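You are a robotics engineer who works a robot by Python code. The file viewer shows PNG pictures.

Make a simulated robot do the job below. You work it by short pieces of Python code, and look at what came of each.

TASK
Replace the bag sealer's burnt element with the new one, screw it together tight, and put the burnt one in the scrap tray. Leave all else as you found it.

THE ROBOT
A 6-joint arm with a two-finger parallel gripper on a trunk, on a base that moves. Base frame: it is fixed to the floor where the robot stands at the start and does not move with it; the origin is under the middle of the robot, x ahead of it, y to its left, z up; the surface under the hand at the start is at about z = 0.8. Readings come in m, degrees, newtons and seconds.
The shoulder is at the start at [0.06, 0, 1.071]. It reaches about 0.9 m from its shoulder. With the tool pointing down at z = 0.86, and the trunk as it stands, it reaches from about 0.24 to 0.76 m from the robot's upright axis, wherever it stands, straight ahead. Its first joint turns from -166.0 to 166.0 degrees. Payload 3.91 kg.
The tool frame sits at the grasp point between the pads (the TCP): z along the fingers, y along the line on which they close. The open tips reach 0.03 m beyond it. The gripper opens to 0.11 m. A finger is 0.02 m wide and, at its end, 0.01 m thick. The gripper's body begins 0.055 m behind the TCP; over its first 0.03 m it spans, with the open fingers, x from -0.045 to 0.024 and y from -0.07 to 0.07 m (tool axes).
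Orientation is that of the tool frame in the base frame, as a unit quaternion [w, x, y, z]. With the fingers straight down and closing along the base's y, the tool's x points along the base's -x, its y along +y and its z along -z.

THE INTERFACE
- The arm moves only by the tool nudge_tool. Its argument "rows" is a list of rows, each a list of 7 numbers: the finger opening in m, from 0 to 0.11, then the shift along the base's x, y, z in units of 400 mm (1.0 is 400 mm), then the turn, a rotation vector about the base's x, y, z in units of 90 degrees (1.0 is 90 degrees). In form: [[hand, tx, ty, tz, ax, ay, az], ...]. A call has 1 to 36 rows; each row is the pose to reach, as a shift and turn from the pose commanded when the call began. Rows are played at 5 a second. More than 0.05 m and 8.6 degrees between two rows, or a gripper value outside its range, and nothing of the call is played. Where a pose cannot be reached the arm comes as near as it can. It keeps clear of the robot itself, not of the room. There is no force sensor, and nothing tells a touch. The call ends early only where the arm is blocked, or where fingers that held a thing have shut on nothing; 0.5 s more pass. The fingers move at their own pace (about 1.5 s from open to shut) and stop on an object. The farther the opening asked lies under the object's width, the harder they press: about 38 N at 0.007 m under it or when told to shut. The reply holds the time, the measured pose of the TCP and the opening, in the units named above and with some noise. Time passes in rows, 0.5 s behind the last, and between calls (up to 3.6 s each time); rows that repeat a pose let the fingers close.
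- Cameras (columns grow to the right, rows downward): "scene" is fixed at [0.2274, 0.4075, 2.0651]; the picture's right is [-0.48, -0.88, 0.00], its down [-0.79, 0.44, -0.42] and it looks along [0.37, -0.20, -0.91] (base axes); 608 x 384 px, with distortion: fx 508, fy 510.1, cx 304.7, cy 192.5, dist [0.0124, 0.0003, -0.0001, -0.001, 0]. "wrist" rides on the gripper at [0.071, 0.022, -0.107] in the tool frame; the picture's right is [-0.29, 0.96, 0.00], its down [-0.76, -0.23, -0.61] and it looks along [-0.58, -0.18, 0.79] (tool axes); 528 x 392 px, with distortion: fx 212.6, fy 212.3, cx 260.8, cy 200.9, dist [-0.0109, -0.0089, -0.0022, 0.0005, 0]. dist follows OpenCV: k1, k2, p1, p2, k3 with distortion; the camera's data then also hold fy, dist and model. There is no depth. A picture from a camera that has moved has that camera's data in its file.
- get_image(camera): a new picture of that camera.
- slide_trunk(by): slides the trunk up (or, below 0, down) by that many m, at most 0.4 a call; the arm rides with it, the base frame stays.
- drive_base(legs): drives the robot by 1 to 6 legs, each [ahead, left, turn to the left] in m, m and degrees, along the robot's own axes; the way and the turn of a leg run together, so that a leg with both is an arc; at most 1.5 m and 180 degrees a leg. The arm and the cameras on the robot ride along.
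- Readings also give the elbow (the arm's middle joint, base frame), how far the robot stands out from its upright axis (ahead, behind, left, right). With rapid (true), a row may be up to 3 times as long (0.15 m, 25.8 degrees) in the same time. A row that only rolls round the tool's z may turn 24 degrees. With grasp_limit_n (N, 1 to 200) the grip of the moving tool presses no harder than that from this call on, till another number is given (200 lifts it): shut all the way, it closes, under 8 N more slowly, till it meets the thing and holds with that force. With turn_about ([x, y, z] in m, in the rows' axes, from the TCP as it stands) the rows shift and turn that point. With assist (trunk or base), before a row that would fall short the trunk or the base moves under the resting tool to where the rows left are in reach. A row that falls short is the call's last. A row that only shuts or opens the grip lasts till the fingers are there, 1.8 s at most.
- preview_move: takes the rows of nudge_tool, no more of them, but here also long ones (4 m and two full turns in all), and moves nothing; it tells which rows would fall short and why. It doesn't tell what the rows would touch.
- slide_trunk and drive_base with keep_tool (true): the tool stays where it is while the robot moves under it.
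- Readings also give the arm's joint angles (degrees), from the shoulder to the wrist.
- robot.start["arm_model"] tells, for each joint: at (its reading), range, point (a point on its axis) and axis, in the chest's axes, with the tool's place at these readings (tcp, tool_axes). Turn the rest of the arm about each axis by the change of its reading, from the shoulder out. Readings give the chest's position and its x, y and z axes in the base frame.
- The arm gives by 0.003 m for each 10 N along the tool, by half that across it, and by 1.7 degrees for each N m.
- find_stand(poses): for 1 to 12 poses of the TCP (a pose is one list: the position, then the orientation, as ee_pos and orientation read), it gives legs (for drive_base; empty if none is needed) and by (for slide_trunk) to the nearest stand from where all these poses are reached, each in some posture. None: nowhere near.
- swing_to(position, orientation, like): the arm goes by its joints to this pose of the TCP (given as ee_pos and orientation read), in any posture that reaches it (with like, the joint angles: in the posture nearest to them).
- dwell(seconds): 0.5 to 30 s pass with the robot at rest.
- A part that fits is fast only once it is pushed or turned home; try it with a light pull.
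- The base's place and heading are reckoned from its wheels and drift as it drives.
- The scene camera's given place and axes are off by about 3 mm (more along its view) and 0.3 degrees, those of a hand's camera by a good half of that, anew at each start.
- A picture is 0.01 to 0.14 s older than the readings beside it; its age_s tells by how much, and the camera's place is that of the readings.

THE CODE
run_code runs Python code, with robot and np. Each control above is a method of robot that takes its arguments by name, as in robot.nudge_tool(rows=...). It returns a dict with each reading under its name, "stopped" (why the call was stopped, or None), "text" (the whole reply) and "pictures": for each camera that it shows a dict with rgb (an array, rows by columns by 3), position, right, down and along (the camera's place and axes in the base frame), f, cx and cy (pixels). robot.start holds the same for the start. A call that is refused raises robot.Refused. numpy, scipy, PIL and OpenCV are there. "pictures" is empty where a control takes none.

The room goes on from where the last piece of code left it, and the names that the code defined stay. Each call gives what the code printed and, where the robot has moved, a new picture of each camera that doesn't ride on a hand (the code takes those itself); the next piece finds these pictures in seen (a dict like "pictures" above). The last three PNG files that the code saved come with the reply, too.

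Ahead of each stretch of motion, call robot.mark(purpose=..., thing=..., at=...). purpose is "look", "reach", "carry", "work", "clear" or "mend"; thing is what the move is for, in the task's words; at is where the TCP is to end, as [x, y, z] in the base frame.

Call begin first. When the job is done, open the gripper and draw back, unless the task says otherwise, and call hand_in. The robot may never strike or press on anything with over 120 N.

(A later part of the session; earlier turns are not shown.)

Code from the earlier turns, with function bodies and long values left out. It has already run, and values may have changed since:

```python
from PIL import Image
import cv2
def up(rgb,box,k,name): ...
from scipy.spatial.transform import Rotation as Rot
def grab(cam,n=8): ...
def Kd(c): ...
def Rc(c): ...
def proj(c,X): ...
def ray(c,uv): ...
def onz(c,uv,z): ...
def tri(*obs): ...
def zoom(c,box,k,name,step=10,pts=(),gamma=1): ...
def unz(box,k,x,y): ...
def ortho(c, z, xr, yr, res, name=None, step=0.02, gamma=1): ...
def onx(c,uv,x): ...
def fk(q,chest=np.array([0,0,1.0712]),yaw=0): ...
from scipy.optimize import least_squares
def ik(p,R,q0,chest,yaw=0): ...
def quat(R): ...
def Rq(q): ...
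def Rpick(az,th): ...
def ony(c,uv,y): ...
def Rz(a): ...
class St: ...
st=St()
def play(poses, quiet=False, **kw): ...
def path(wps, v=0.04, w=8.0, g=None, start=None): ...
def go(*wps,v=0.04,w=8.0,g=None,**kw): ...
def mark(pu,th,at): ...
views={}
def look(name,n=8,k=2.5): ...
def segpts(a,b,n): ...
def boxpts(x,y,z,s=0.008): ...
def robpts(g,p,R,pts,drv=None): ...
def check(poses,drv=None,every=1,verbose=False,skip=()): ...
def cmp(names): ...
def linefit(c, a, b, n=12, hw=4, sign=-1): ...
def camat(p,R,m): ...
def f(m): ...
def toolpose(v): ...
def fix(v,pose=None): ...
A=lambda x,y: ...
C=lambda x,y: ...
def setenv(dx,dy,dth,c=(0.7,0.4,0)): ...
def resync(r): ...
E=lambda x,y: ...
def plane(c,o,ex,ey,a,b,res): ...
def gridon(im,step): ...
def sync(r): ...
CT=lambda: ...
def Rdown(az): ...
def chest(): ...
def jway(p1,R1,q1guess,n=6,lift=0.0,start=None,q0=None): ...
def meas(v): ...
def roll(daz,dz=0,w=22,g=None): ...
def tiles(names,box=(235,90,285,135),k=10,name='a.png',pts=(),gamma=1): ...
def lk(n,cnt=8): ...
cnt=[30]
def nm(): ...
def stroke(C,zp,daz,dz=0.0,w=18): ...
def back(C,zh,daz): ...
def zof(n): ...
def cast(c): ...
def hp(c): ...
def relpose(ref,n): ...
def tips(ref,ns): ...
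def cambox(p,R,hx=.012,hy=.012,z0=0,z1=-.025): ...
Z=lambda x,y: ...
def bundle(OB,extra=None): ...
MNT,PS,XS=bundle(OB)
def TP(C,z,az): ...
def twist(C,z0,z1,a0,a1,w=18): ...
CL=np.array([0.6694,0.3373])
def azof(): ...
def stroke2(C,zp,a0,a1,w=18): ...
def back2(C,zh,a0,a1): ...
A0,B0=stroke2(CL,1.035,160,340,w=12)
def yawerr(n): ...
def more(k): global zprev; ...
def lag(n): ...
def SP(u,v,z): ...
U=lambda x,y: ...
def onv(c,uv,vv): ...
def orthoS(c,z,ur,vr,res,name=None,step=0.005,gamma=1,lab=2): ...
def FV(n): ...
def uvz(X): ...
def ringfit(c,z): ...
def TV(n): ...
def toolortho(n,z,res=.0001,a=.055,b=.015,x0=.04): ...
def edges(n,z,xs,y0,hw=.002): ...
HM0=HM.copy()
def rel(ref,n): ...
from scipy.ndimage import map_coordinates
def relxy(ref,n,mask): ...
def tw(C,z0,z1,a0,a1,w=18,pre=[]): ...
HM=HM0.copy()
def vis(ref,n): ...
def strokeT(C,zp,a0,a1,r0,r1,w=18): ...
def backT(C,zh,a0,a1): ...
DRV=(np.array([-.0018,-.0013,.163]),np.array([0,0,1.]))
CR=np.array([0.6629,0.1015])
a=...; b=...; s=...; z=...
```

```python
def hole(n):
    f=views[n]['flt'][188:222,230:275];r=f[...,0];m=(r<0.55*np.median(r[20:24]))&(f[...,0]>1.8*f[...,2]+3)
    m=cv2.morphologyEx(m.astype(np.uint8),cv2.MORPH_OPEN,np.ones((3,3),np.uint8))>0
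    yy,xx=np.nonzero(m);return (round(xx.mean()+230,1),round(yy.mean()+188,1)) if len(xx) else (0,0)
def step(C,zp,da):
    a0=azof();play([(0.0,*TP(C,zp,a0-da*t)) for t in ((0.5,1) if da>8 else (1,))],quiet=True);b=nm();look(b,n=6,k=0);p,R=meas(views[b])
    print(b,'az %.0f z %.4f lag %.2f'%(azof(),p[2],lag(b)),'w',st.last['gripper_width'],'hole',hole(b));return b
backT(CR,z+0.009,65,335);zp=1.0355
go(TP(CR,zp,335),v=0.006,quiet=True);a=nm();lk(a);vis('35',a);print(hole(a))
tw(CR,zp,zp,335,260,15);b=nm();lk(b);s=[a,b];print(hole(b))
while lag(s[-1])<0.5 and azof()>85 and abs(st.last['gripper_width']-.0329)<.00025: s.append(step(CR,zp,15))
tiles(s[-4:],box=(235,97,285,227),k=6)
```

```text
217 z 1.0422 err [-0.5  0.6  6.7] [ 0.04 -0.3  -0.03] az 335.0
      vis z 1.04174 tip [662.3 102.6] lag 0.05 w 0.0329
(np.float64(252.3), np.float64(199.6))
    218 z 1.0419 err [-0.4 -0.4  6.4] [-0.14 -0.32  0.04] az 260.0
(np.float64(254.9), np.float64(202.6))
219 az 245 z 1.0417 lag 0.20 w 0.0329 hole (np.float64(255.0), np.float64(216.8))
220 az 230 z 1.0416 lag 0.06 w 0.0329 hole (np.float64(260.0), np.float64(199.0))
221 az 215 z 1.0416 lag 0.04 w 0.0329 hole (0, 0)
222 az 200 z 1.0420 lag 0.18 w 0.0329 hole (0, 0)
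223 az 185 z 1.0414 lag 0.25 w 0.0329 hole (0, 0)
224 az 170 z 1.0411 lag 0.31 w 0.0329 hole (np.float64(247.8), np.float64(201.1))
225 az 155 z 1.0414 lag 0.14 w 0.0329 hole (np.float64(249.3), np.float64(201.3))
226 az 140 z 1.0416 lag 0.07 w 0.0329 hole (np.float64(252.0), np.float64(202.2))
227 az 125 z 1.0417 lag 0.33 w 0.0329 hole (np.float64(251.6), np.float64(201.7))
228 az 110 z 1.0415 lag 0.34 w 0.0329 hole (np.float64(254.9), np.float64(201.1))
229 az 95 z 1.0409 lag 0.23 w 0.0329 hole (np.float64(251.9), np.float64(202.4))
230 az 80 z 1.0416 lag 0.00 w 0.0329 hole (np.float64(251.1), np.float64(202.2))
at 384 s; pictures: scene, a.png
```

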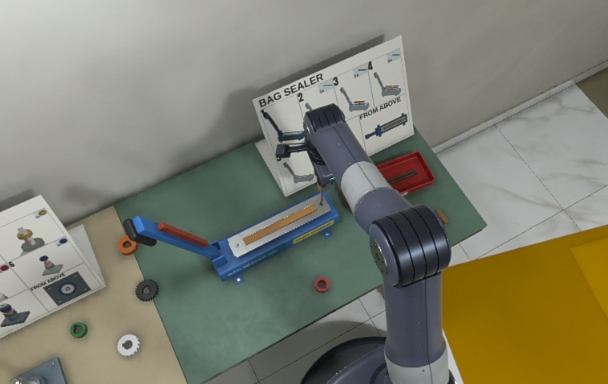

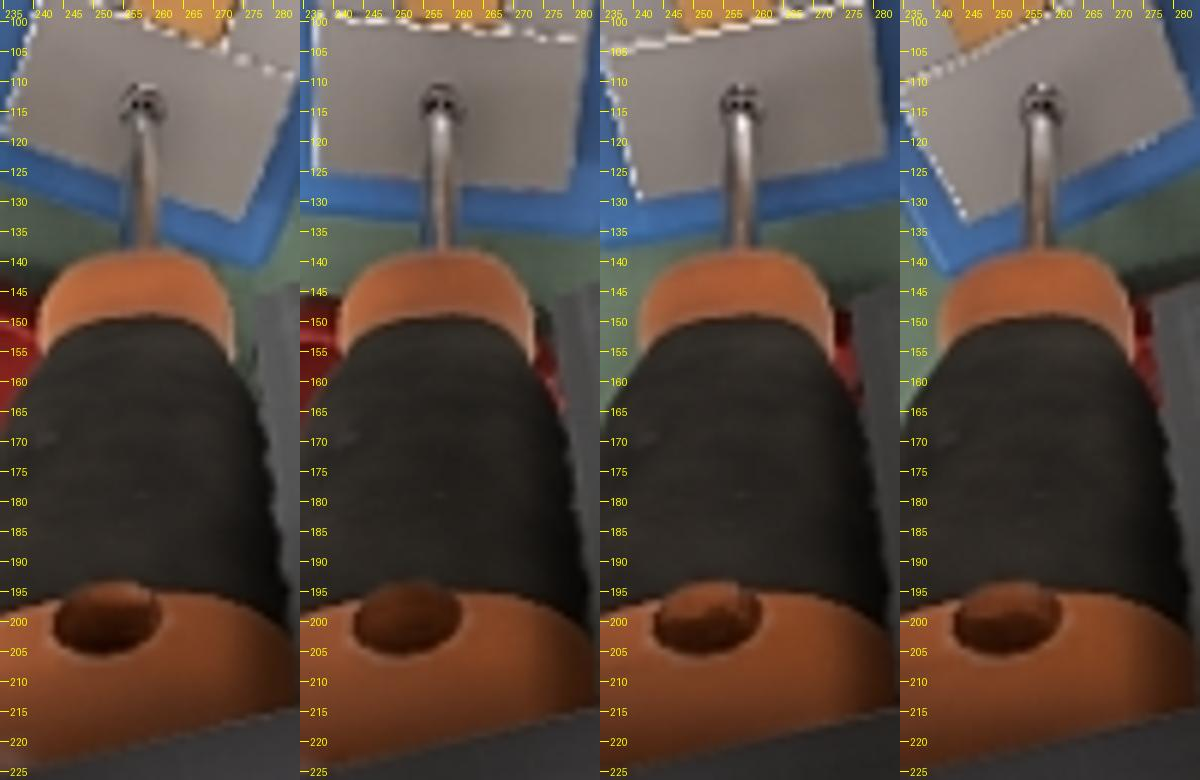

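```python
b=step(CR,zp,15);s.append(b);vis('34',b);vis('216',b);vis('216','216');vis('216','214')
tiles(s[-8:],box=(249,106,267,124),k=10)
```

```text
231 az 65 z 1.0414 lag 0.23 w 0.0329 hole (np.float64(252.0), np.float64(201.8))
      vis z 1.04197 tip [661.1 102.2] lag 0.39 w 0.0329
      vis z 1.04262 tip [660.9 101.5] lag 0.47 w 0.0329
      vis z 1.04292 tip [661.3 101.4] lag 0.10 w 0.0329
      vis z 1.04352 tip [661.4 101.5] lag 0.08 w 0.0329
at 385 s; pictures: scene, a.png
```

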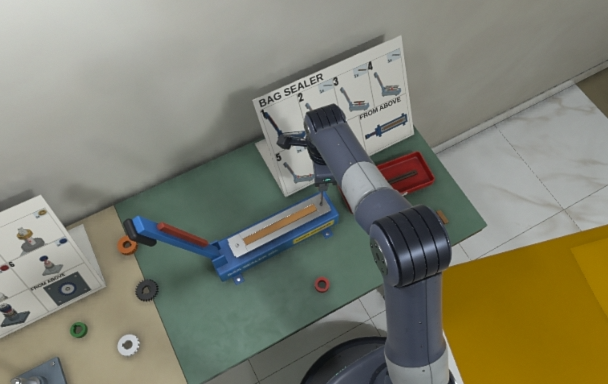

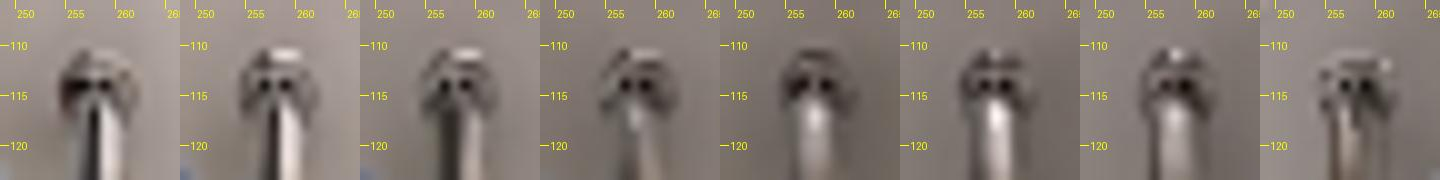

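```python
ns=[str(i) for i in range(218,232)]
def relpose2(ref,n,P0):
    c0=camat(*P0,MNT);X,ok=cast(c0);G0=hp(views[ref]);G=hp(views[n]);p1,R1=meas(views[n])
    g=np.hypot(*np.gradient(G0));m=ok&(HM>0)&(g>0.008);m[:8]=0;m[:,:8]=0;m[:,-8:]=0
    m&=~((X[...,0]>.58)&(X[...,0]<.75)&(X[...,1]<.06)&(X[...,2]<.81))
    X=X[m];I=G0[m];uv=proj(camat(p1,R1,MNT),X);k=(uv[:,0]>8)&(uv[:,0]<520)&(uv[:,1]>8)&(uv[:,1]<380);X,I,uv=X[k],I[k],uv[k]
    k=HM[uv[:,1].astype(int),uv[:,0].astype(int)]>0;X,I=X[k],I[k]
    pose=lambda x:(p1+x[:3]*1e-3,Rot.from_rotvec(x[3:]*3e-3).as_matrix()@R1)
    def f(x):
        uv=proj(camat(*pose(x),MNT),X);return map_coordinates(G,[uv[:,1],uv[:,0]],order=1,mode='nearest').astype(float)-I
    r=least_squares(f,np.zeros(6),jac=lambda x:np.stack([(f(x+e*.1)-f(x-e*.1))/.2 for e in np.eye(6)],1),loss='soft_l1',f_scale=.01);return pose(r.x)
P=meas(views['218']);out=[]
for a_,b_ in zip(ns,ns[1:]):
    P=relpose2(a_,b_,P);v=views[b_];rd=v['read']
    print(b_,'az %.0f'%(np.degrees(np.arctan2(v['cR'][1,0],v['cR'][0,0]))%360),'z %.5f'%P[0][2],'lag %.2f'%Rot.from_matrix(P[1]@v['cR'].T).as_rotvec(degrees=True)[2],'read %.2f'%lag(b_),rd['joint angles'],rd['gripper_width'])
rows=[]
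for grp in(ns[:7],ns[7:]):
    rows.append(np.hstack([cv2.resize(cv2.normalize(views[n]['flt'][107:122,250:265].mean(2),None,0,255,cv2.NORM_MINMAX).astype(np.uint8),None,fx=14,fy=14,interpolation=cv2.INTER_CUBIC) for n in grp]))
Image.fromarray(np.vstack(rows)).save('a.png')
```

```text
219 az 245 z 1.04183 lag 0.22 read 0.20 [8.8, 34.7, 0.0, 74.9, -0.2, 70.3, -74.6] 0.0329
220 az 230 z 1.04180 lag 0.16 read 0.06 [8.7, 34.5, 0.0, 75.2, -0.3, 70.1, -59.3] 0.0329
221 az 215 z 1.04214 lag 0.05 read 0.04 [8.8, 34.3, 0.0, 75.5, -0.1, 69.8, -44.5] 0.0329
222 az 200 z 1.04277 lag 0.35 read 0.18 [8.7, 34.4, 0.0, 75.4, -0.2, 69.9, -29.5] 0.0329
223 az 185 z 1.04286 lag 0.41 read 0.25 [8.5, 34.5, 0.0, 75.3, -0.4, 70.0, -14.3] 0.0329
224 az 170 z 1.04296 lag 0.42 read 0.31 [8.4, 34.4, 0.0, 75.3, -0.5, 69.9, 0.8] 0.0329
225 az 155 z 1.04225 lag 0.18 read 0.14 [8.4, 34.8, 0.0, 74.7, -0.4, 70.6, 16.0] 0.0329
226 az 140 z 1.04186 lag 0.21 read 0.07 [8.5, 34.7, 0.0, 74.9, -0.3, 70.3, 30.9] 0.0329
227 az 125 z 1.04192 lag 0.49 read 0.33 [8.4, 34.9, 0.0, 74.5, -0.4, 70.7, 45.8] 0.0329
228 az 110 z 1.04187 lag 0.66 read 0.34 [8.4, 35.1, 0.0, 74.3, -0.3, 70.9, 60.7] 0.0329
229 az 95 z 1.04184 lag 0.53 read 0.23 [8.4, 35.1, 0.0, 74.3, -0.3, 70.8, 75.8] 0.0329
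230 az 80 z 1.04214 lag 0.49 read 0.00 [8.5, 35.2, 0.0, 74.1, -0.2, 70.9, 90.9] 0.0329
231 az 65 z 1.04232 lag 0.62 read 0.23 [8.6, 35.2, 0.0, 74.1, -0.1, 70.9, 105.6] 0.0329
at 385 s; pictures: a.png
```

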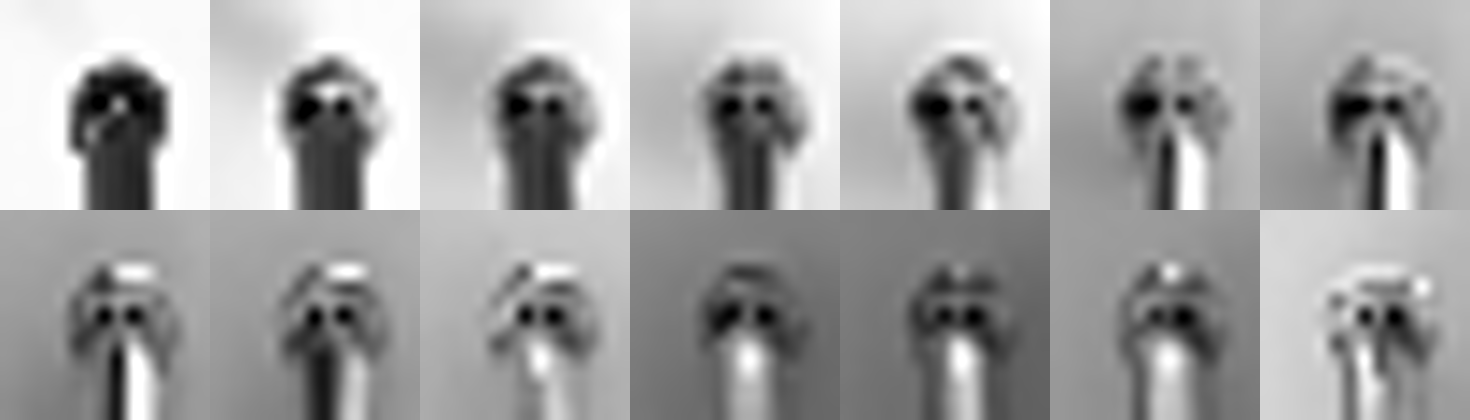

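```python
def split(ref,names):
    global HM
    c0=FV(ref);poly=proj(c0,[SP(u,v,.878) for u,v in [(x,-.033) for x in np.linspace(-.14,.14,15)]+[(x,.033) for x in np.linspace(.14,-.14,15)]]);poly=poly[poly[:,0]>-5e3]
    F=np.zeros_like(HM0);cv2.fillPoly(F,[poly.astype(np.int32)],1)
    HM=HM0*(1-cv2.dilate(F,np.ones((5,5),np.uint8)));PS={}
    for n in names: print(n,end='');vis(ref,n);PS[n]=relpose(ref,n)
    HM=HM0.copy();return PS
PSx=split('216',['31','34','206','208','210','212','214','216','231'])
Image.fromarray(np.hstack([orthoS(fix(views[n],PSx[n]),.878,(-.145,-.085),(-.035,.035),.00012) for n in('31','216','231')])).save('a.png')
zoom(views['231'],(0,0,528,260),2.5,'b.png',20)
```

```text
31      vis z 1.04390 tip [660.2 100.9] lag 0.27 w 0.0326
34      vis z 1.04450 tip [660.  100.5] lag 0.10 w 0.0326
206      vis z 1.04597 tip [661.7 101.3] lag 0.33 w 0.0329
208      vis z 1.04535 tip [661.6 101.4] lag -0.01 w 0.0329
210      vis z 1.04477 tip [661.6 101.5] lag 0.11 w 0.0329
212      vis z 1.04413 tip [661.4 101.5] lag 0.39 w 0.0329
214      vis z 1.04353 tip [661.4 101.5] lag 0.07 w 0.0329
216      vis z 1.04292 tip [661.3 101.4] lag 0.10 w 0.0329
231      vis z 1.04232 tip [661.3 101.3] lag 0.37 w 0.0329
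at 385 s; pictures: a.png, b.png
```

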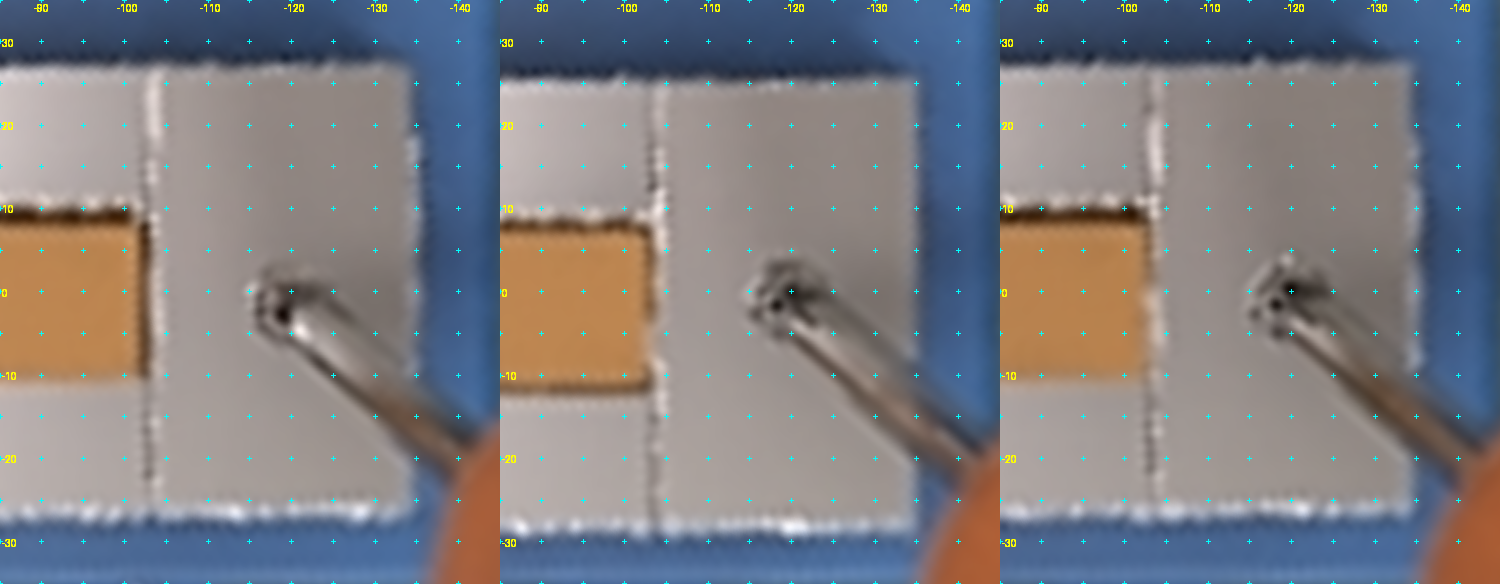

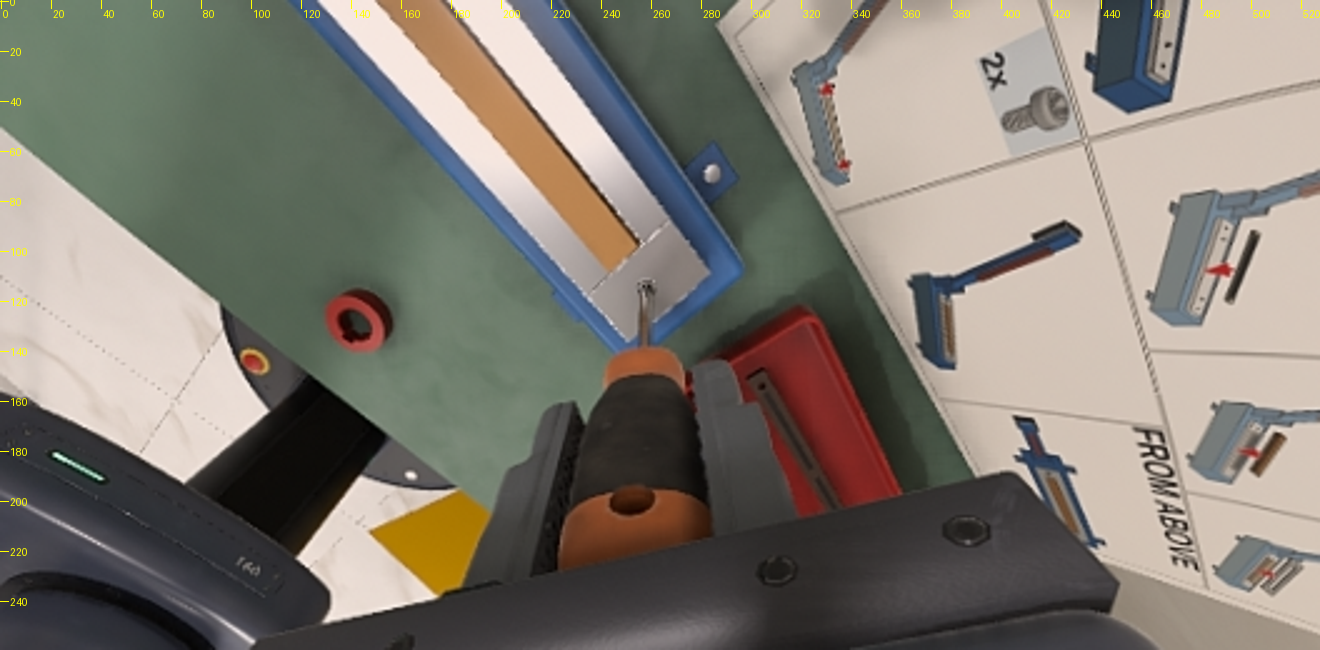

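```python
s=['231']
while lag(s[-1])<0.6 and azof()>12 and abs(st.last['gripper_width']-.0329)<.00025: s.append(step(CR,zp,10))
tiles(s[-4:],box=(235,97,285,227),k=6)
```

```text
232 az 55 z 1.0408 lag 0.30 w 0.0329 hole (np.float64(252.2), np.float64(199.6))
233 az 45 z 1.0411 lag 0.41 w 0.0329 hole (np.float64(251.8), np.float64(199.8))
234 az 35 z 1.0406 lag 0.19 w 0.0329 hole (np.float64(252.3), np.float64(199.5))
235 az 25 z 1.0412 lag 0.55 w 0.0329 hole (np.float64(252.3), np.float64(199.6))
236 az 15 z 1.0409 lag 0.63 w 0.0329 hole (np.float64(252.2), np.float64(199.6))
at 389 s; pictures: scene, a.png
```

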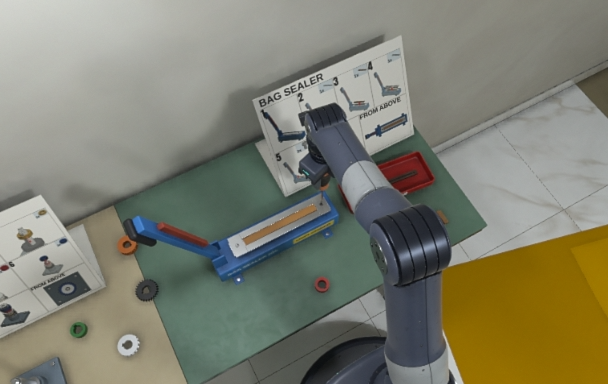

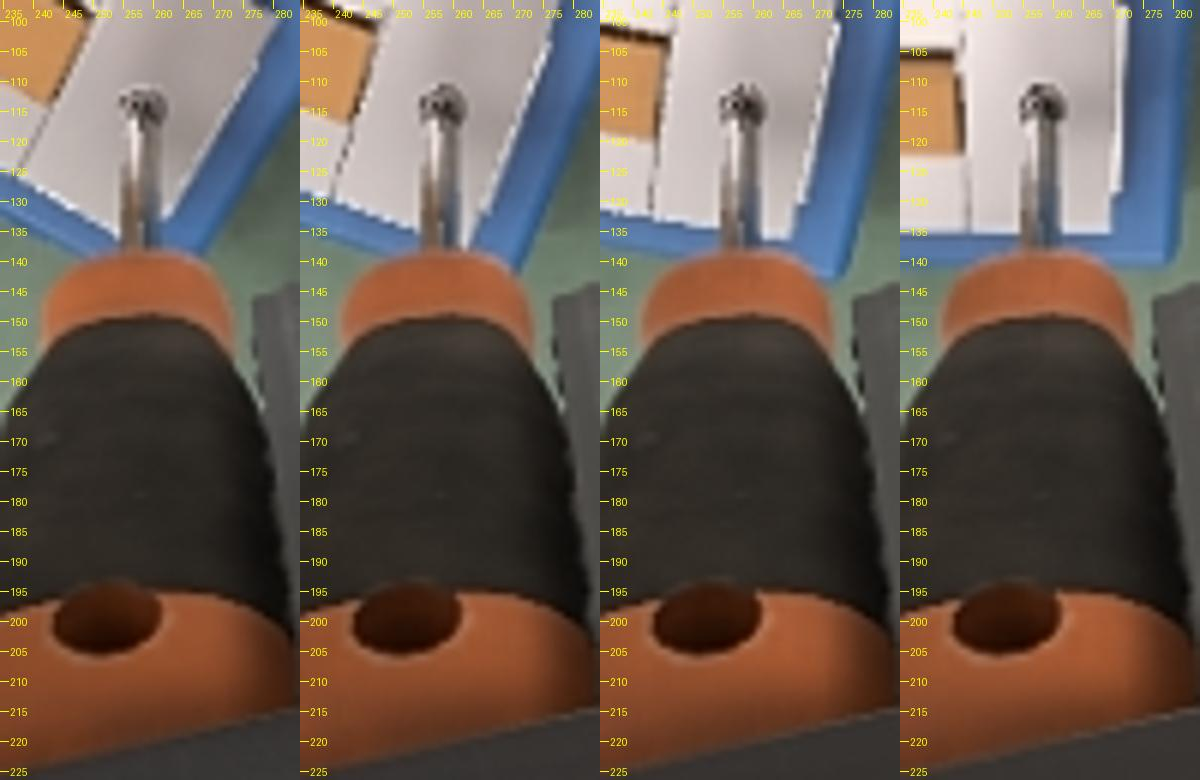

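```python
Image.fromarray(np.vstack([np.hstack([orthoS(FV(str(n)),.878,(-.140,-.095),(-.033,.033),.00022,gamma=1.6) for n in rg]) for rg in(range(217,224),range(224,231))])).save('b.png')
play([(0.0,*TP(CR,zp+0.003,16))],quiet=True)
backT(CR,1.050,16,196);zp=1.0335
go(TP(CR,zp,196),v=0.006,quiet=True);a=nm();lk(a);s=[a]
for i in range(6):
    s.append(step(CR,zp,10))
    if lag(s[-1])>1.0 or abs(st.last['gripper_width']-.0329)>.00025: break
tiles(s[-5:],box=(235,97,285,227),k=6)
```

```text
237 z 1.0414 err [-0.3 -0.5  7.9] [-0.16 -0.11 -0.22] az 196.0
238 az 186 z 1.0419 lag 0.37 w 0.0329 hole (np.float64(245.0), np.float64(201.5))
239 az 176 z 1.0419 lag 0.41 w 0.0329 hole (np.float64(247.2), np.float64(201.9))
240 az 166 z 1.0413 lag 0.71 w 0.0328 hole (np.float64(248.1), np.float64(201.2))
241 az 156 z 1.0411 lag 0.77 w 0.0328 hole (np.float64(248.9), np.float64(201.7))
242 az 146 z 1.0417 lag 1.07 w 0.0328 hole (np.float64(249.7), np.float64(201.9))
at 397 s; pictures: scene, b.png, a.png
```

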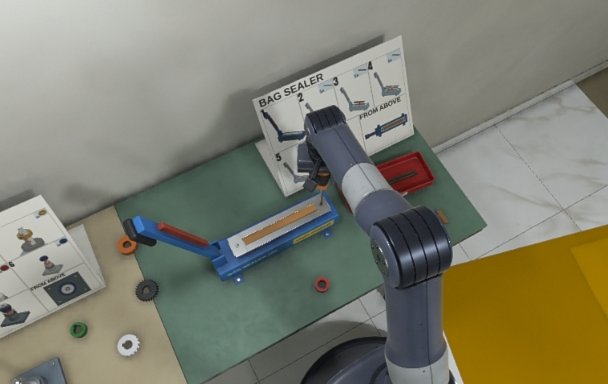

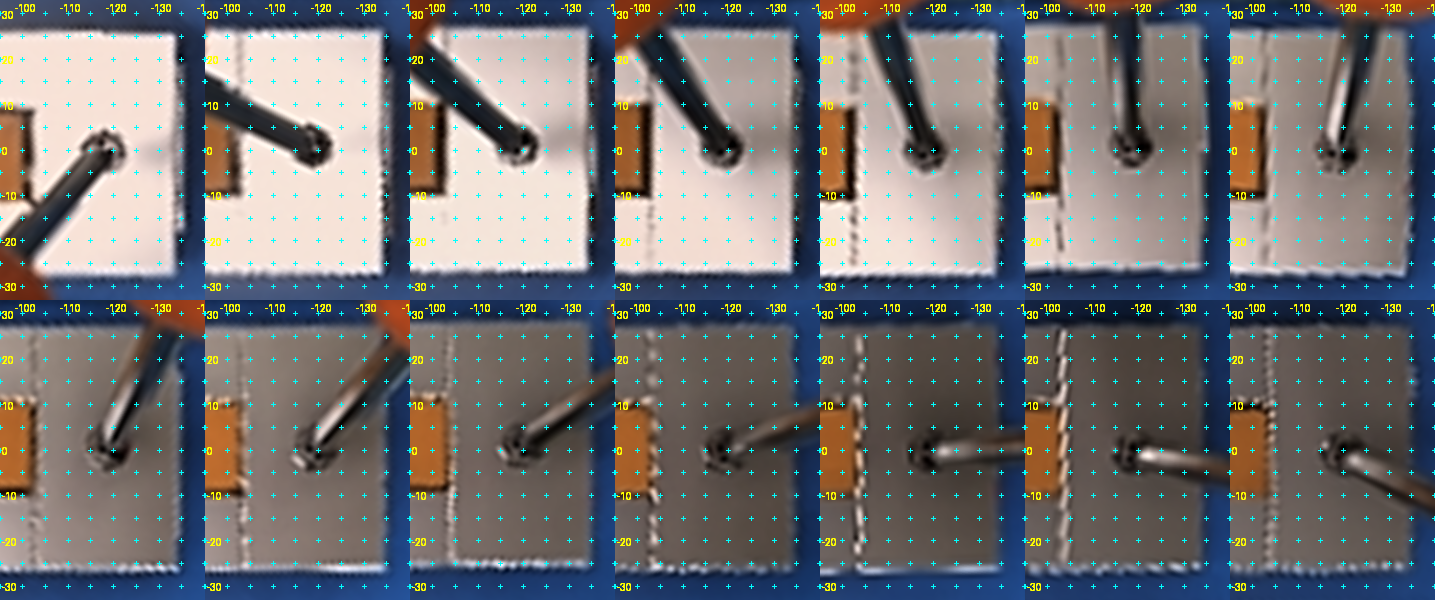

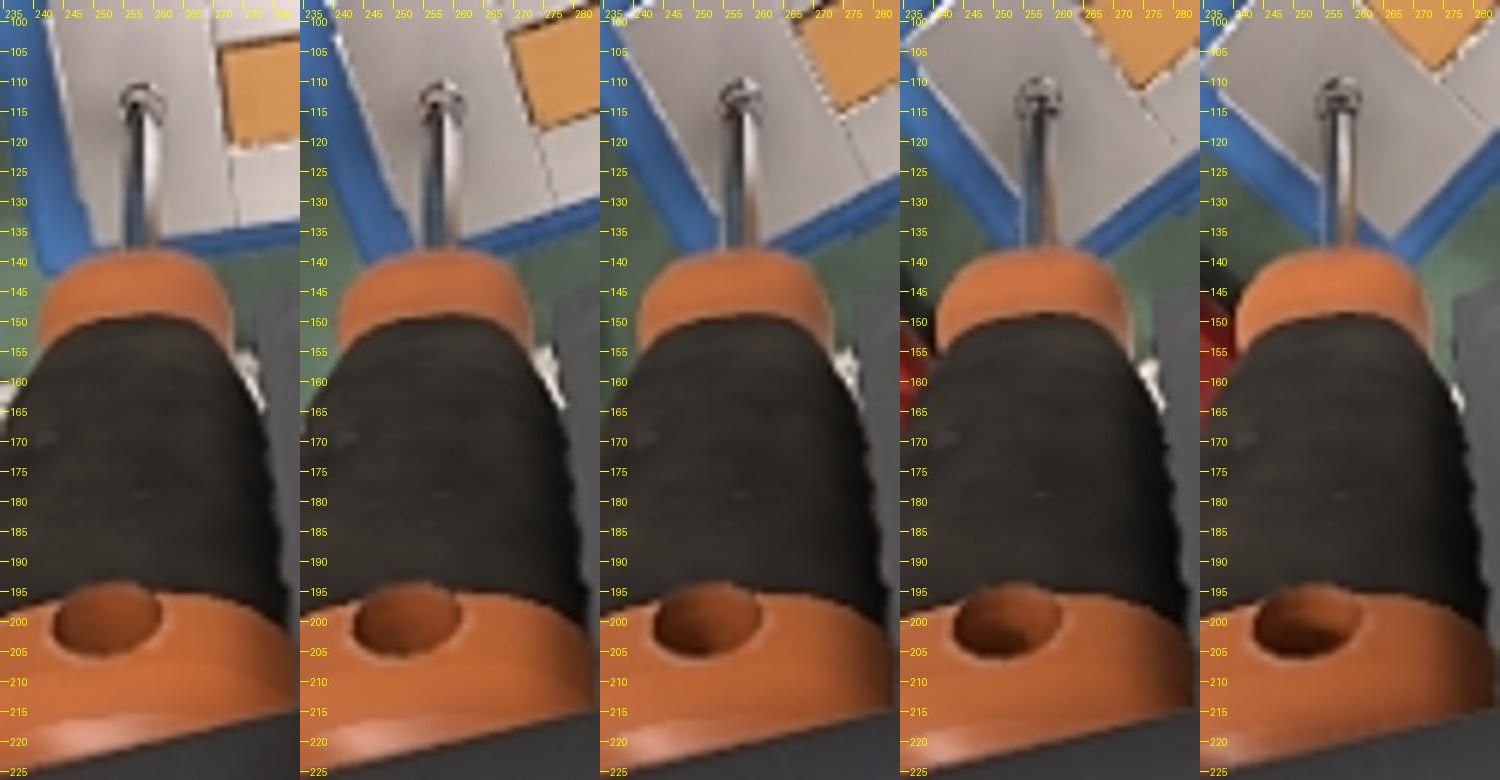

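```python
s=['242']
for i in range(4):
    s.append(step(CR,zp,8))
    if lag(s[-1])>1.5 or lag(s[-1])<lag(s[-2])-0.25 or abs(st.last['gripper_width']-.0328)>.0005: break
tiles(['237']+s[-4:],box=(235,97,285,227),k=6)
```

```text
243 az 138 z 1.0418 lag 0.88 w 0.0328 hole (np.float64(252.0), np.float64(202.5))
244 az 130 z 1.0417 lag 0.79 w 0.0328 hole (np.float64(250.4), np.float64(201.8))
245 az 122 z 1.0414 lag 1.20 w 0.0324 hole (np.float64(250.0), np.float64(202.0))
246 az 114 z 1.0413 lag 0.67 w 0.0316 hole (np.float64(248.2), np.float64(203.9))
at 399 s; pictures: scene, a.png
```

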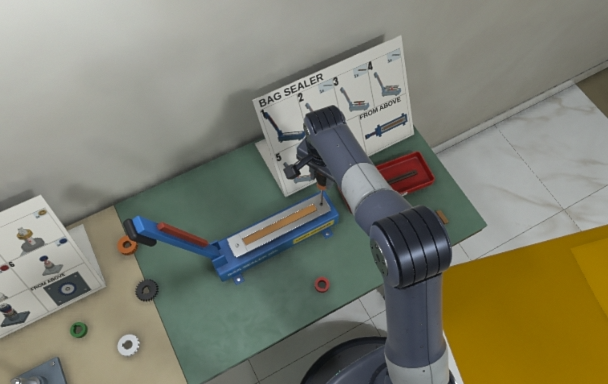

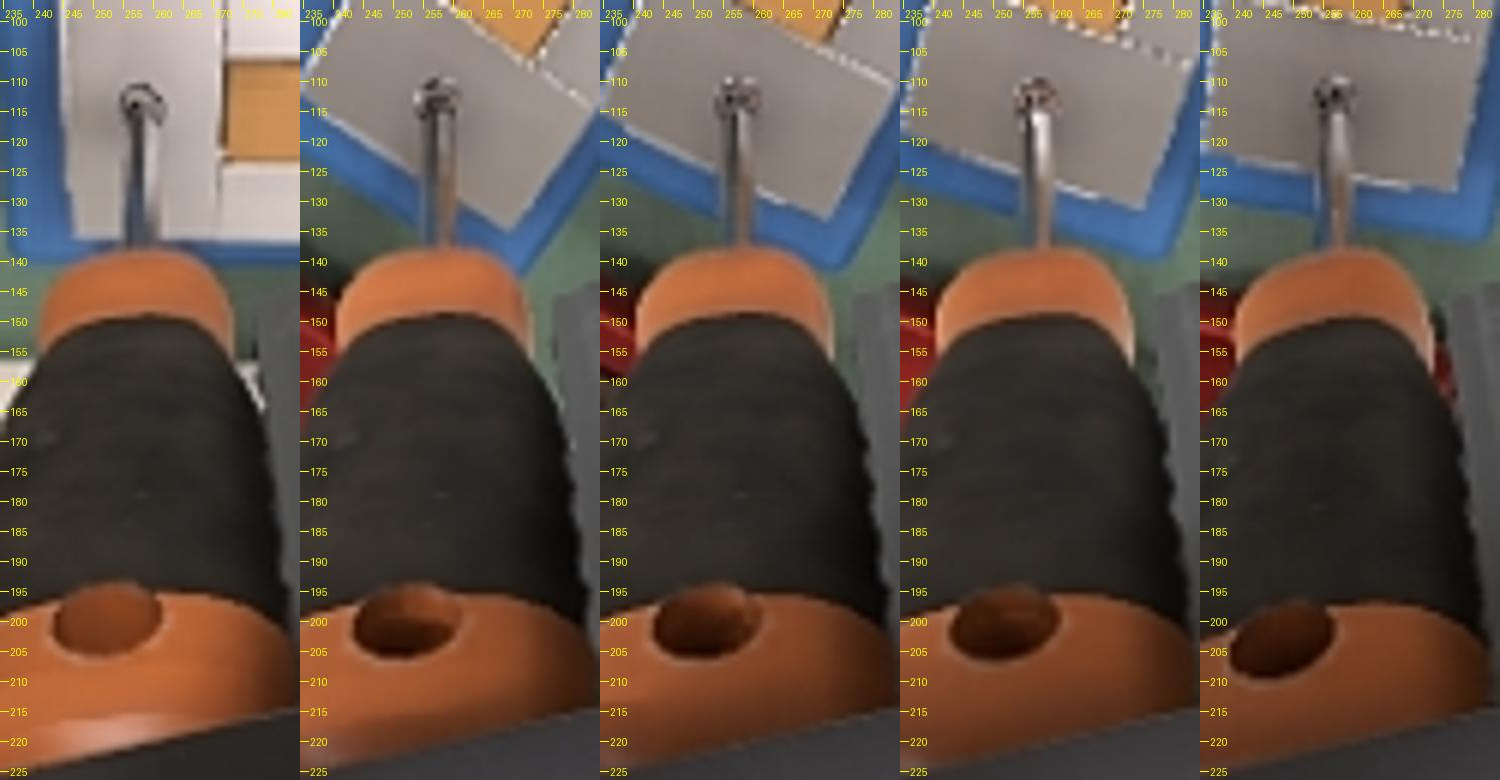

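```python
s=['246']
for i in range(3):
    s.append(step(CR,zp,6))
    if lag(s[-1])>1.2: break
tiles(s,box=(235,97,285,227),k=6)
```

```text
247 az 108 z 1.0415 lag 1.19 w 0.0314 hole (np.float64(246.6), np.float64(205.3))
248 az 102 z 1.0407 lag 1.16 w 0.0313 hole (np.float64(246.6), np.float64(206.2))
249 az 96 z 1.0407 lag 0.89 w 0.0313 hole (np.float64(246.6), np.float64(206.2))
at 401 s; pictures: scene, a.png
```

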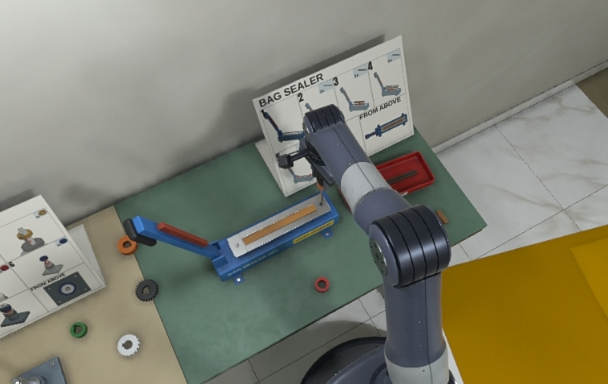

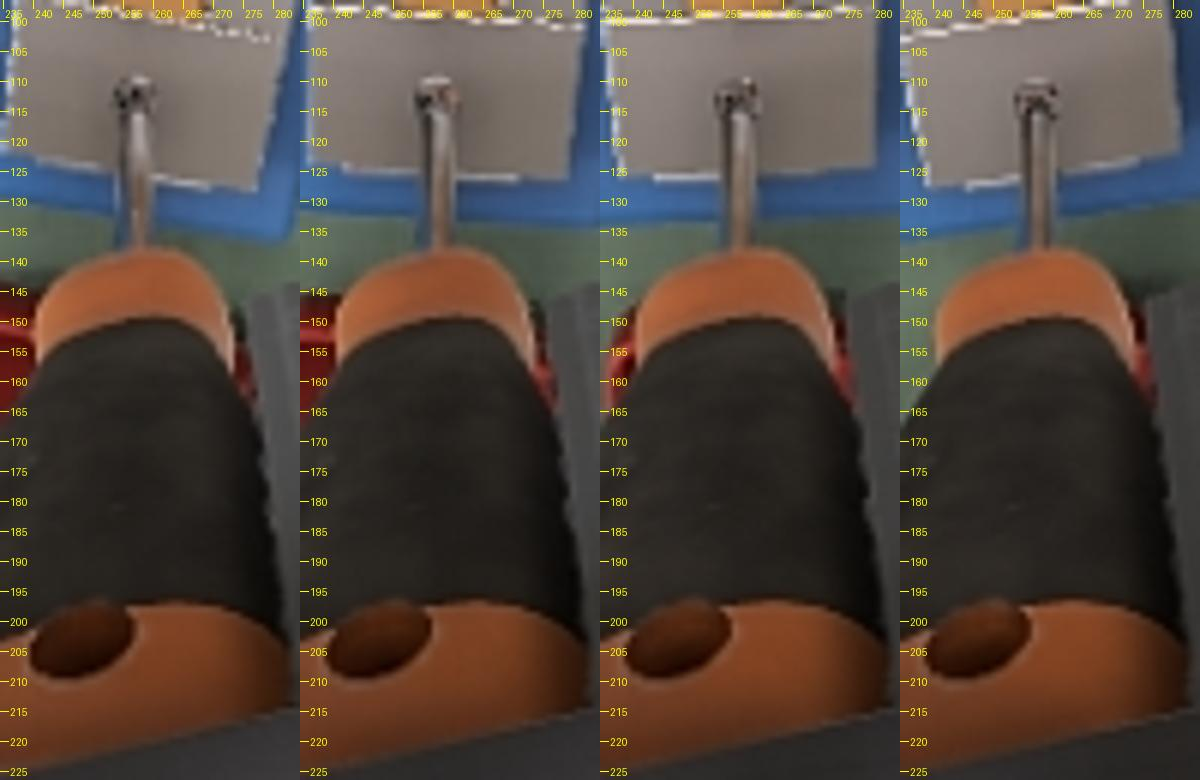

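```python
def noframe(ref):
    c0=FV(ref);poly=proj(c0,[SP(u,v,.878) for u,v in [(x,-.033) for x in np.linspace(-.14,.14,15)]+[(x,.033) for x in np.linspace(.14,-.14,15)]]);poly=poly[poly[:,0]>-5e3]
    F=np.zeros_like(HM0);cv2.fillPoly(F,[poly.astype(np.int32)],1);return HM0*(1-cv2.dilate(F,np.ones((5,5),np.uint8)))
def pair(a_,b_):
    global HM
    HM=noframe(a_);P0=meas(views[a_]);P=relpose2(a_,b_,P0);HM=HM0.copy();v=views[b_]
    print(a_,b_,'az %.0f'%(np.degrees(np.arctan2(v['cR'][1,0],v['cR'][0,0]))%360),'dz %.2f'%((P[0][2]-P0[0][2])*1e3),'dlag %.2f'%(Rot.from_matrix(P[1]@v['cR'].T).as_rotvec(degrees=True)[2]-lag(a_)),'lag0 %.2f'%lag(a_))
for a_,b_ in [(222,237),(223,238),(224,239),(224,240),(225,241),(226,242),(226,243),(227,244),(227,245),(228,246),(228,247),(229,248),(229,249),(248,249)]: pair(str(a_),str(b_))
ns=[str(i) for i in range(236,250)]
Image.fromarray(np.vstack([np.hstack([cv2.resize(cv2.normalize(views[n]['flt'][106:121,250:265].mean(2),None,0,255,cv2.NORM_MINMAX).astype(np.uint8),None,fx=14,fy=14,interpolation=cv2.INTER_CUBIC) for n in grp]) for grp in(ns[:7],ns[7:])])).save('a.png')
```

```text
222 237 az 196 dz -0.19 dlag -0.48 lag0 0.18
223 238 az 186 dz -0.43 dlag 0.22 lag0 0.25
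224 239 az 176 dz -0.40 dlag 0.26 lag0 0.31
224 240 az 166 dz -0.43 dlag 0.37 lag0 0.31
225 241 az 156 dz -0.51 dlag 0.70 lag0 0.14
226 242 az 146 dz -0.13 dlag 1.12 lag0 0.07
226 243 az 138 dz -0.40 dlag 0.78 lag0 0.07
227 244 az 130 dz -0.29 dlag 0.39 lag0 0.33
227 245 az 122 dz -0.47 dlag 1.04 lag0 0.33
228 246 az 114 dz -1.02 dlag 0.21 lag0 0.34
228 247 az 108 dz -1.09 dlag 0.76 lag0 0.34
229 248 az 102 dz -0.95 dlag 0.89 lag0 0.23
229 249 az 96 dz -1.06 dlag 0.71 lag0 0.23
248 249 az 96 dz -0.10 dlag -0.19 lag0 1.16
at 401 s; pictures: a.png
```

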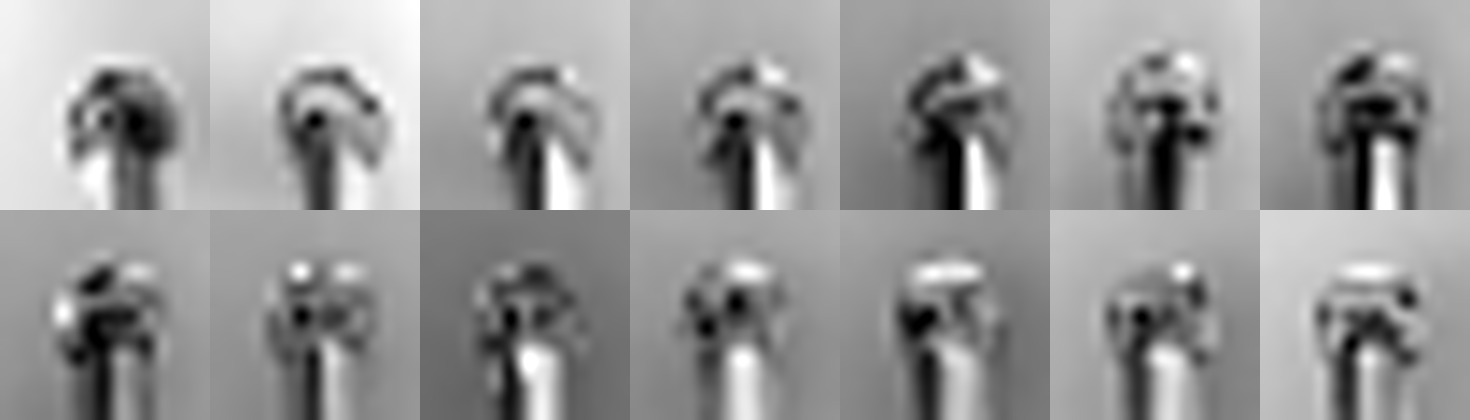

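```python
mark('carry','screwdriver',[*CL,1.054])
play([(0.0,*TP(CR,z_,97.5)) for z_ in(1.038,1.043,1.052,1.06)],quiet=True)
TOFF=np.array([-0.0004,-0.001,0]);DRV=(np.array([-.0004,-.001,.1625]),np.array([0,0,1.]))
w=[TP([0.663,0.13],1.068,150),TP([0.668,0.30],1.068,230),TP(CL,1.055,250)]
check(path(w),DRV)
go(*w);lk('127',12)
tw(CL,1.055,1.055,250,340);lk('128',12)
tiles(['127','128'],box=(245,97,275,127),k=20,gamma=1.0)
```

```text
22 rows; ikerr 0.0000 qmin [-18.  33.   0.  68.  -0.  73. -52.] qmax [ 8. 38.  0. 73. -0. 75. 71.] dq [2. 1. 0. 1. 0. 0. 7.]
   [(('shaft', 'frame'), 0.018, 21), (('shaft', 'lever'), 0.038, 21), (('shaft', 'body'), 0.038, 21), (('body', 'lever'), 0.051, 21), (('handle', 'lever'), 0.053, 21), (('fing', 'lever'), 0.065, 21)]
t 407.5 cmd [0.6683 0.3373 1.055 ] err mm [-2.9 -0.1 -0.3] deg [-0.09 -0.07 -0.11] w 0.0313 q [-18.2, 37.2, 0.0, 68.4, 0.0, 74.3, -52.4] stop None
    127 z 1.0551 err [-0.9 -0.2  0.1] [-0.06 -0.08 -0.11] az 250.0
    128 z 1.0552 err [-0.2 -0.1  0.2] [0.05 0.04 0.05] az 340.0
at 409 s; pictures: scene, a.png
```

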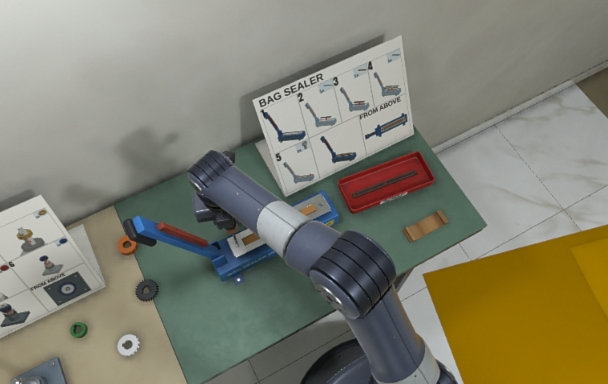

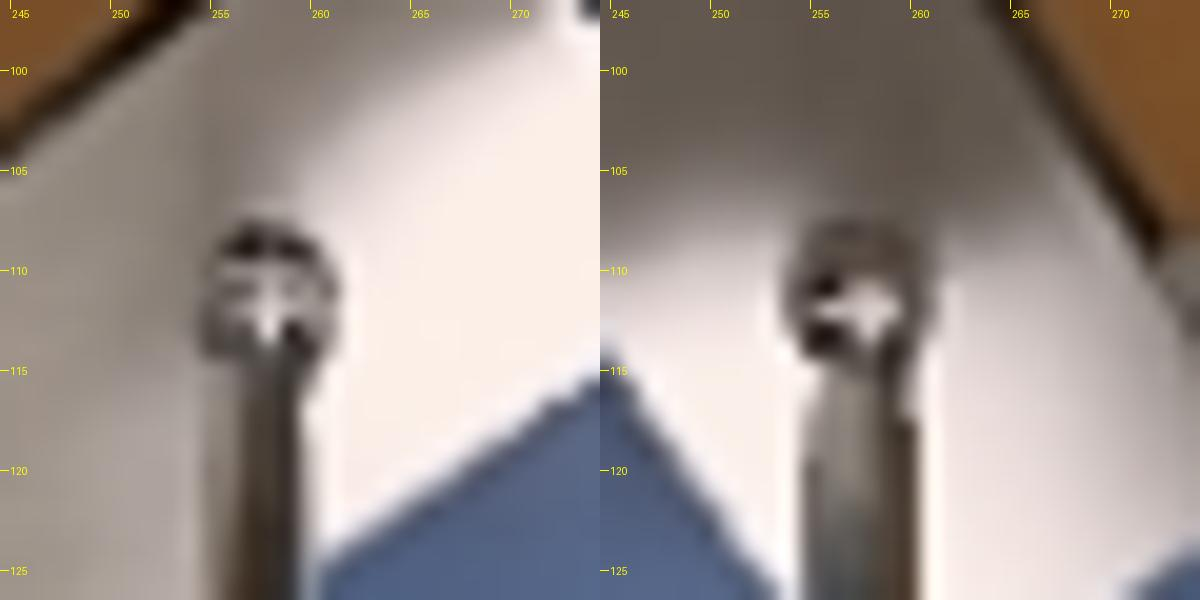

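```python
mark('work','left screw',[*CL,1.034])
a,b,z0,z,ye=strokeT(CL,1.0395,340,160,B0,A0,15);LT=[(a,b)]
for i in range(7):
    zq=z;backT(CL,z+0.009,160,340);a,b,z0,z,ye=strokeT(CL,z-0.0055,340,160,B0,A0);LT.append((a,b));print(len(LT),'sink %.2f'%((zq-z)*1e3))
    if abs(zq-z-.0004)>.00013 or abs(ye)>.6: break
tiles([n for l in LT[-2:] for n in l],box=(235,97,285,227),k=6)
```

```text
250 z 1.0452 err [-0.6 -0.1  5.7] [ 0.18  0.23 -0.14] az 340.0
      vis z 1.04524 tip [668.6 337.1] lag -0.18 w 0.0313
    251 z 1.0437 err [-1.3 -0.3  4.2] [-0.45 -0.02  0.52] az 160.0
      vis z 1.04365 tip [667.9 336.3] lag 0.57 w 0.0313
    252 z 1.0446 err [-0.2  0.1  6.4] [ 0.34 -0.11  0.07] az 340.0
      vis z 1.04382 tip [668.9 337.8] lag 0.07 w 0.0313
    253 z 1.0441 err [-1.5 -0.9  5.9] [-0.14  0.11  0.26] az 160.0
      vis z 1.04327 tip [667.9 336.2] lag 0.36 w 0.0313
2 sink 0.38
    254 z 1.043 err [-1.1  0.2  5.2] [ 0.42 -0.09  0.07] az 340.0
      vis z 1.04343 tip [668.9 337.9] lag 0.13 w 0.0313
    255 z 1.0426 err [-1.9  0.1  4.8] [-0.22 -0.04  0.19] az 160.0
      vis z 1.04281 tip [667.8 336.1] lag 0.33 w 0.0315
3 sink 0.47
    256 z 1.0431 err [-0.1  1.4  5.8] [ 0.1   0.05 -0.14] az 340.0
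      vis z 1.04291 tip [668.9 337.9] lag -0.11 w 0.0315
    257 z 1.0423 err [-1.4  0.1  5. ] [-0.09  0.    0.22] az 160.0
      vis z 1.04238 tip [667.7 336.2] lag 0.39 w 0.0315
4 sink 0.42
    258 z 1.0456 err [-0.1 -0.4  8.8] [-0.38 -0.18  0.05] az 340.0
      vis z 1.04557 tip [669.6 335.7] lag 0.04 w 0.0315
    259 z 1.0427 err [-0.6 -0.8  5.9] [-0.37  0.06  0.21] az 160.0
      vis z 1.04285 tip [668.4 336.1] lag 0.37 w 0.0316
5 sink -0.47
at 441 s; pictures: scene, a.png
```

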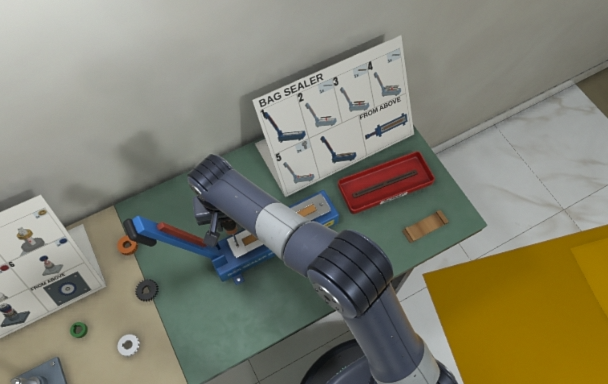

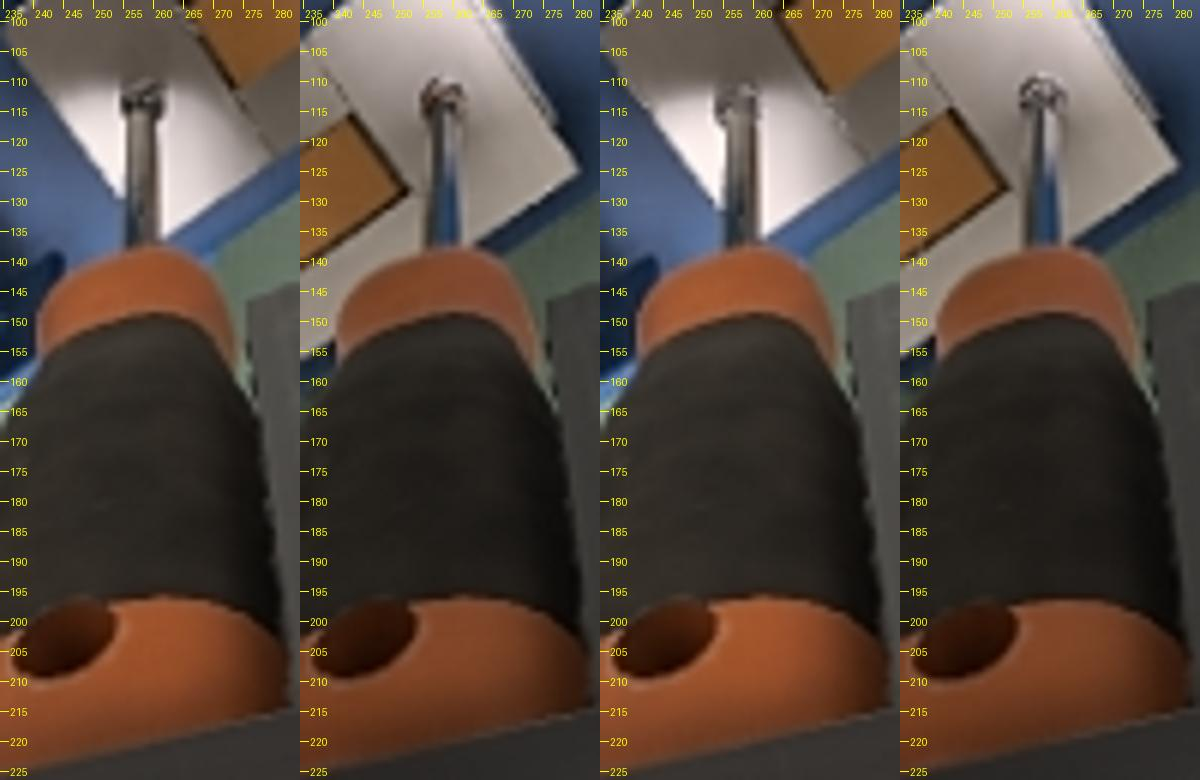

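```python
tiles([str(i) for i in range(249,260)],box=(235,97,285,227),k=2.7,name='b.png')
TOFF=np.array([-0.0005,-0.0005,0]);CL=np.array([0.6692,0.3375]);TIPREF=np.array([0.6689,0.3379])
def aimed(C,zp,a0):
    h=nm();look(h,n=6,k=0);p,R=relpose(B0,h);e=TIPREF-(p+R@DRV[0])[:2];print('   aim err mm',(e*1e3).round(1))
    e=e*0.8 if np.linalg.norm(e)>0.0006 else e*0
    go(TP(C+e,st.p[2]-0.003,a0),TP(C+e,zp,a0),v=0.005,quiet=True);a=nm();lk(a);z0,_=vis(B0,a);return a,z0
backT(CL,1.0515,160,340);zp=1.037;a,z0=aimed(CL,zp,340)
if z0<1.0442:
    tw(CL,zp,zp,340,160,15);b=nm();lk(b);z,ye=vis(A0,b);LT.append((a,b));tiles([a,b],box=(235,97,285,227),k=6)
```

```text
aim err mm [-0.3  0.5]
    261 z 1.0428 err [-1.2 -0.3  5.8] [ 0.17 -0.05  0.07] az 340.0
      vis z 1.04298 tip [668.3 338.2] lag 0.08 w 0.0316
    262 z 1.0415 err [-0.1 -0.2  4.5] [-0.34 -0.1   0.26] az 160.0
      vis z 1.04166 tip [668.2 336. ] lag 0.30 w 0.0316
at 448 s; pictures: scene, b.png, a.png
```

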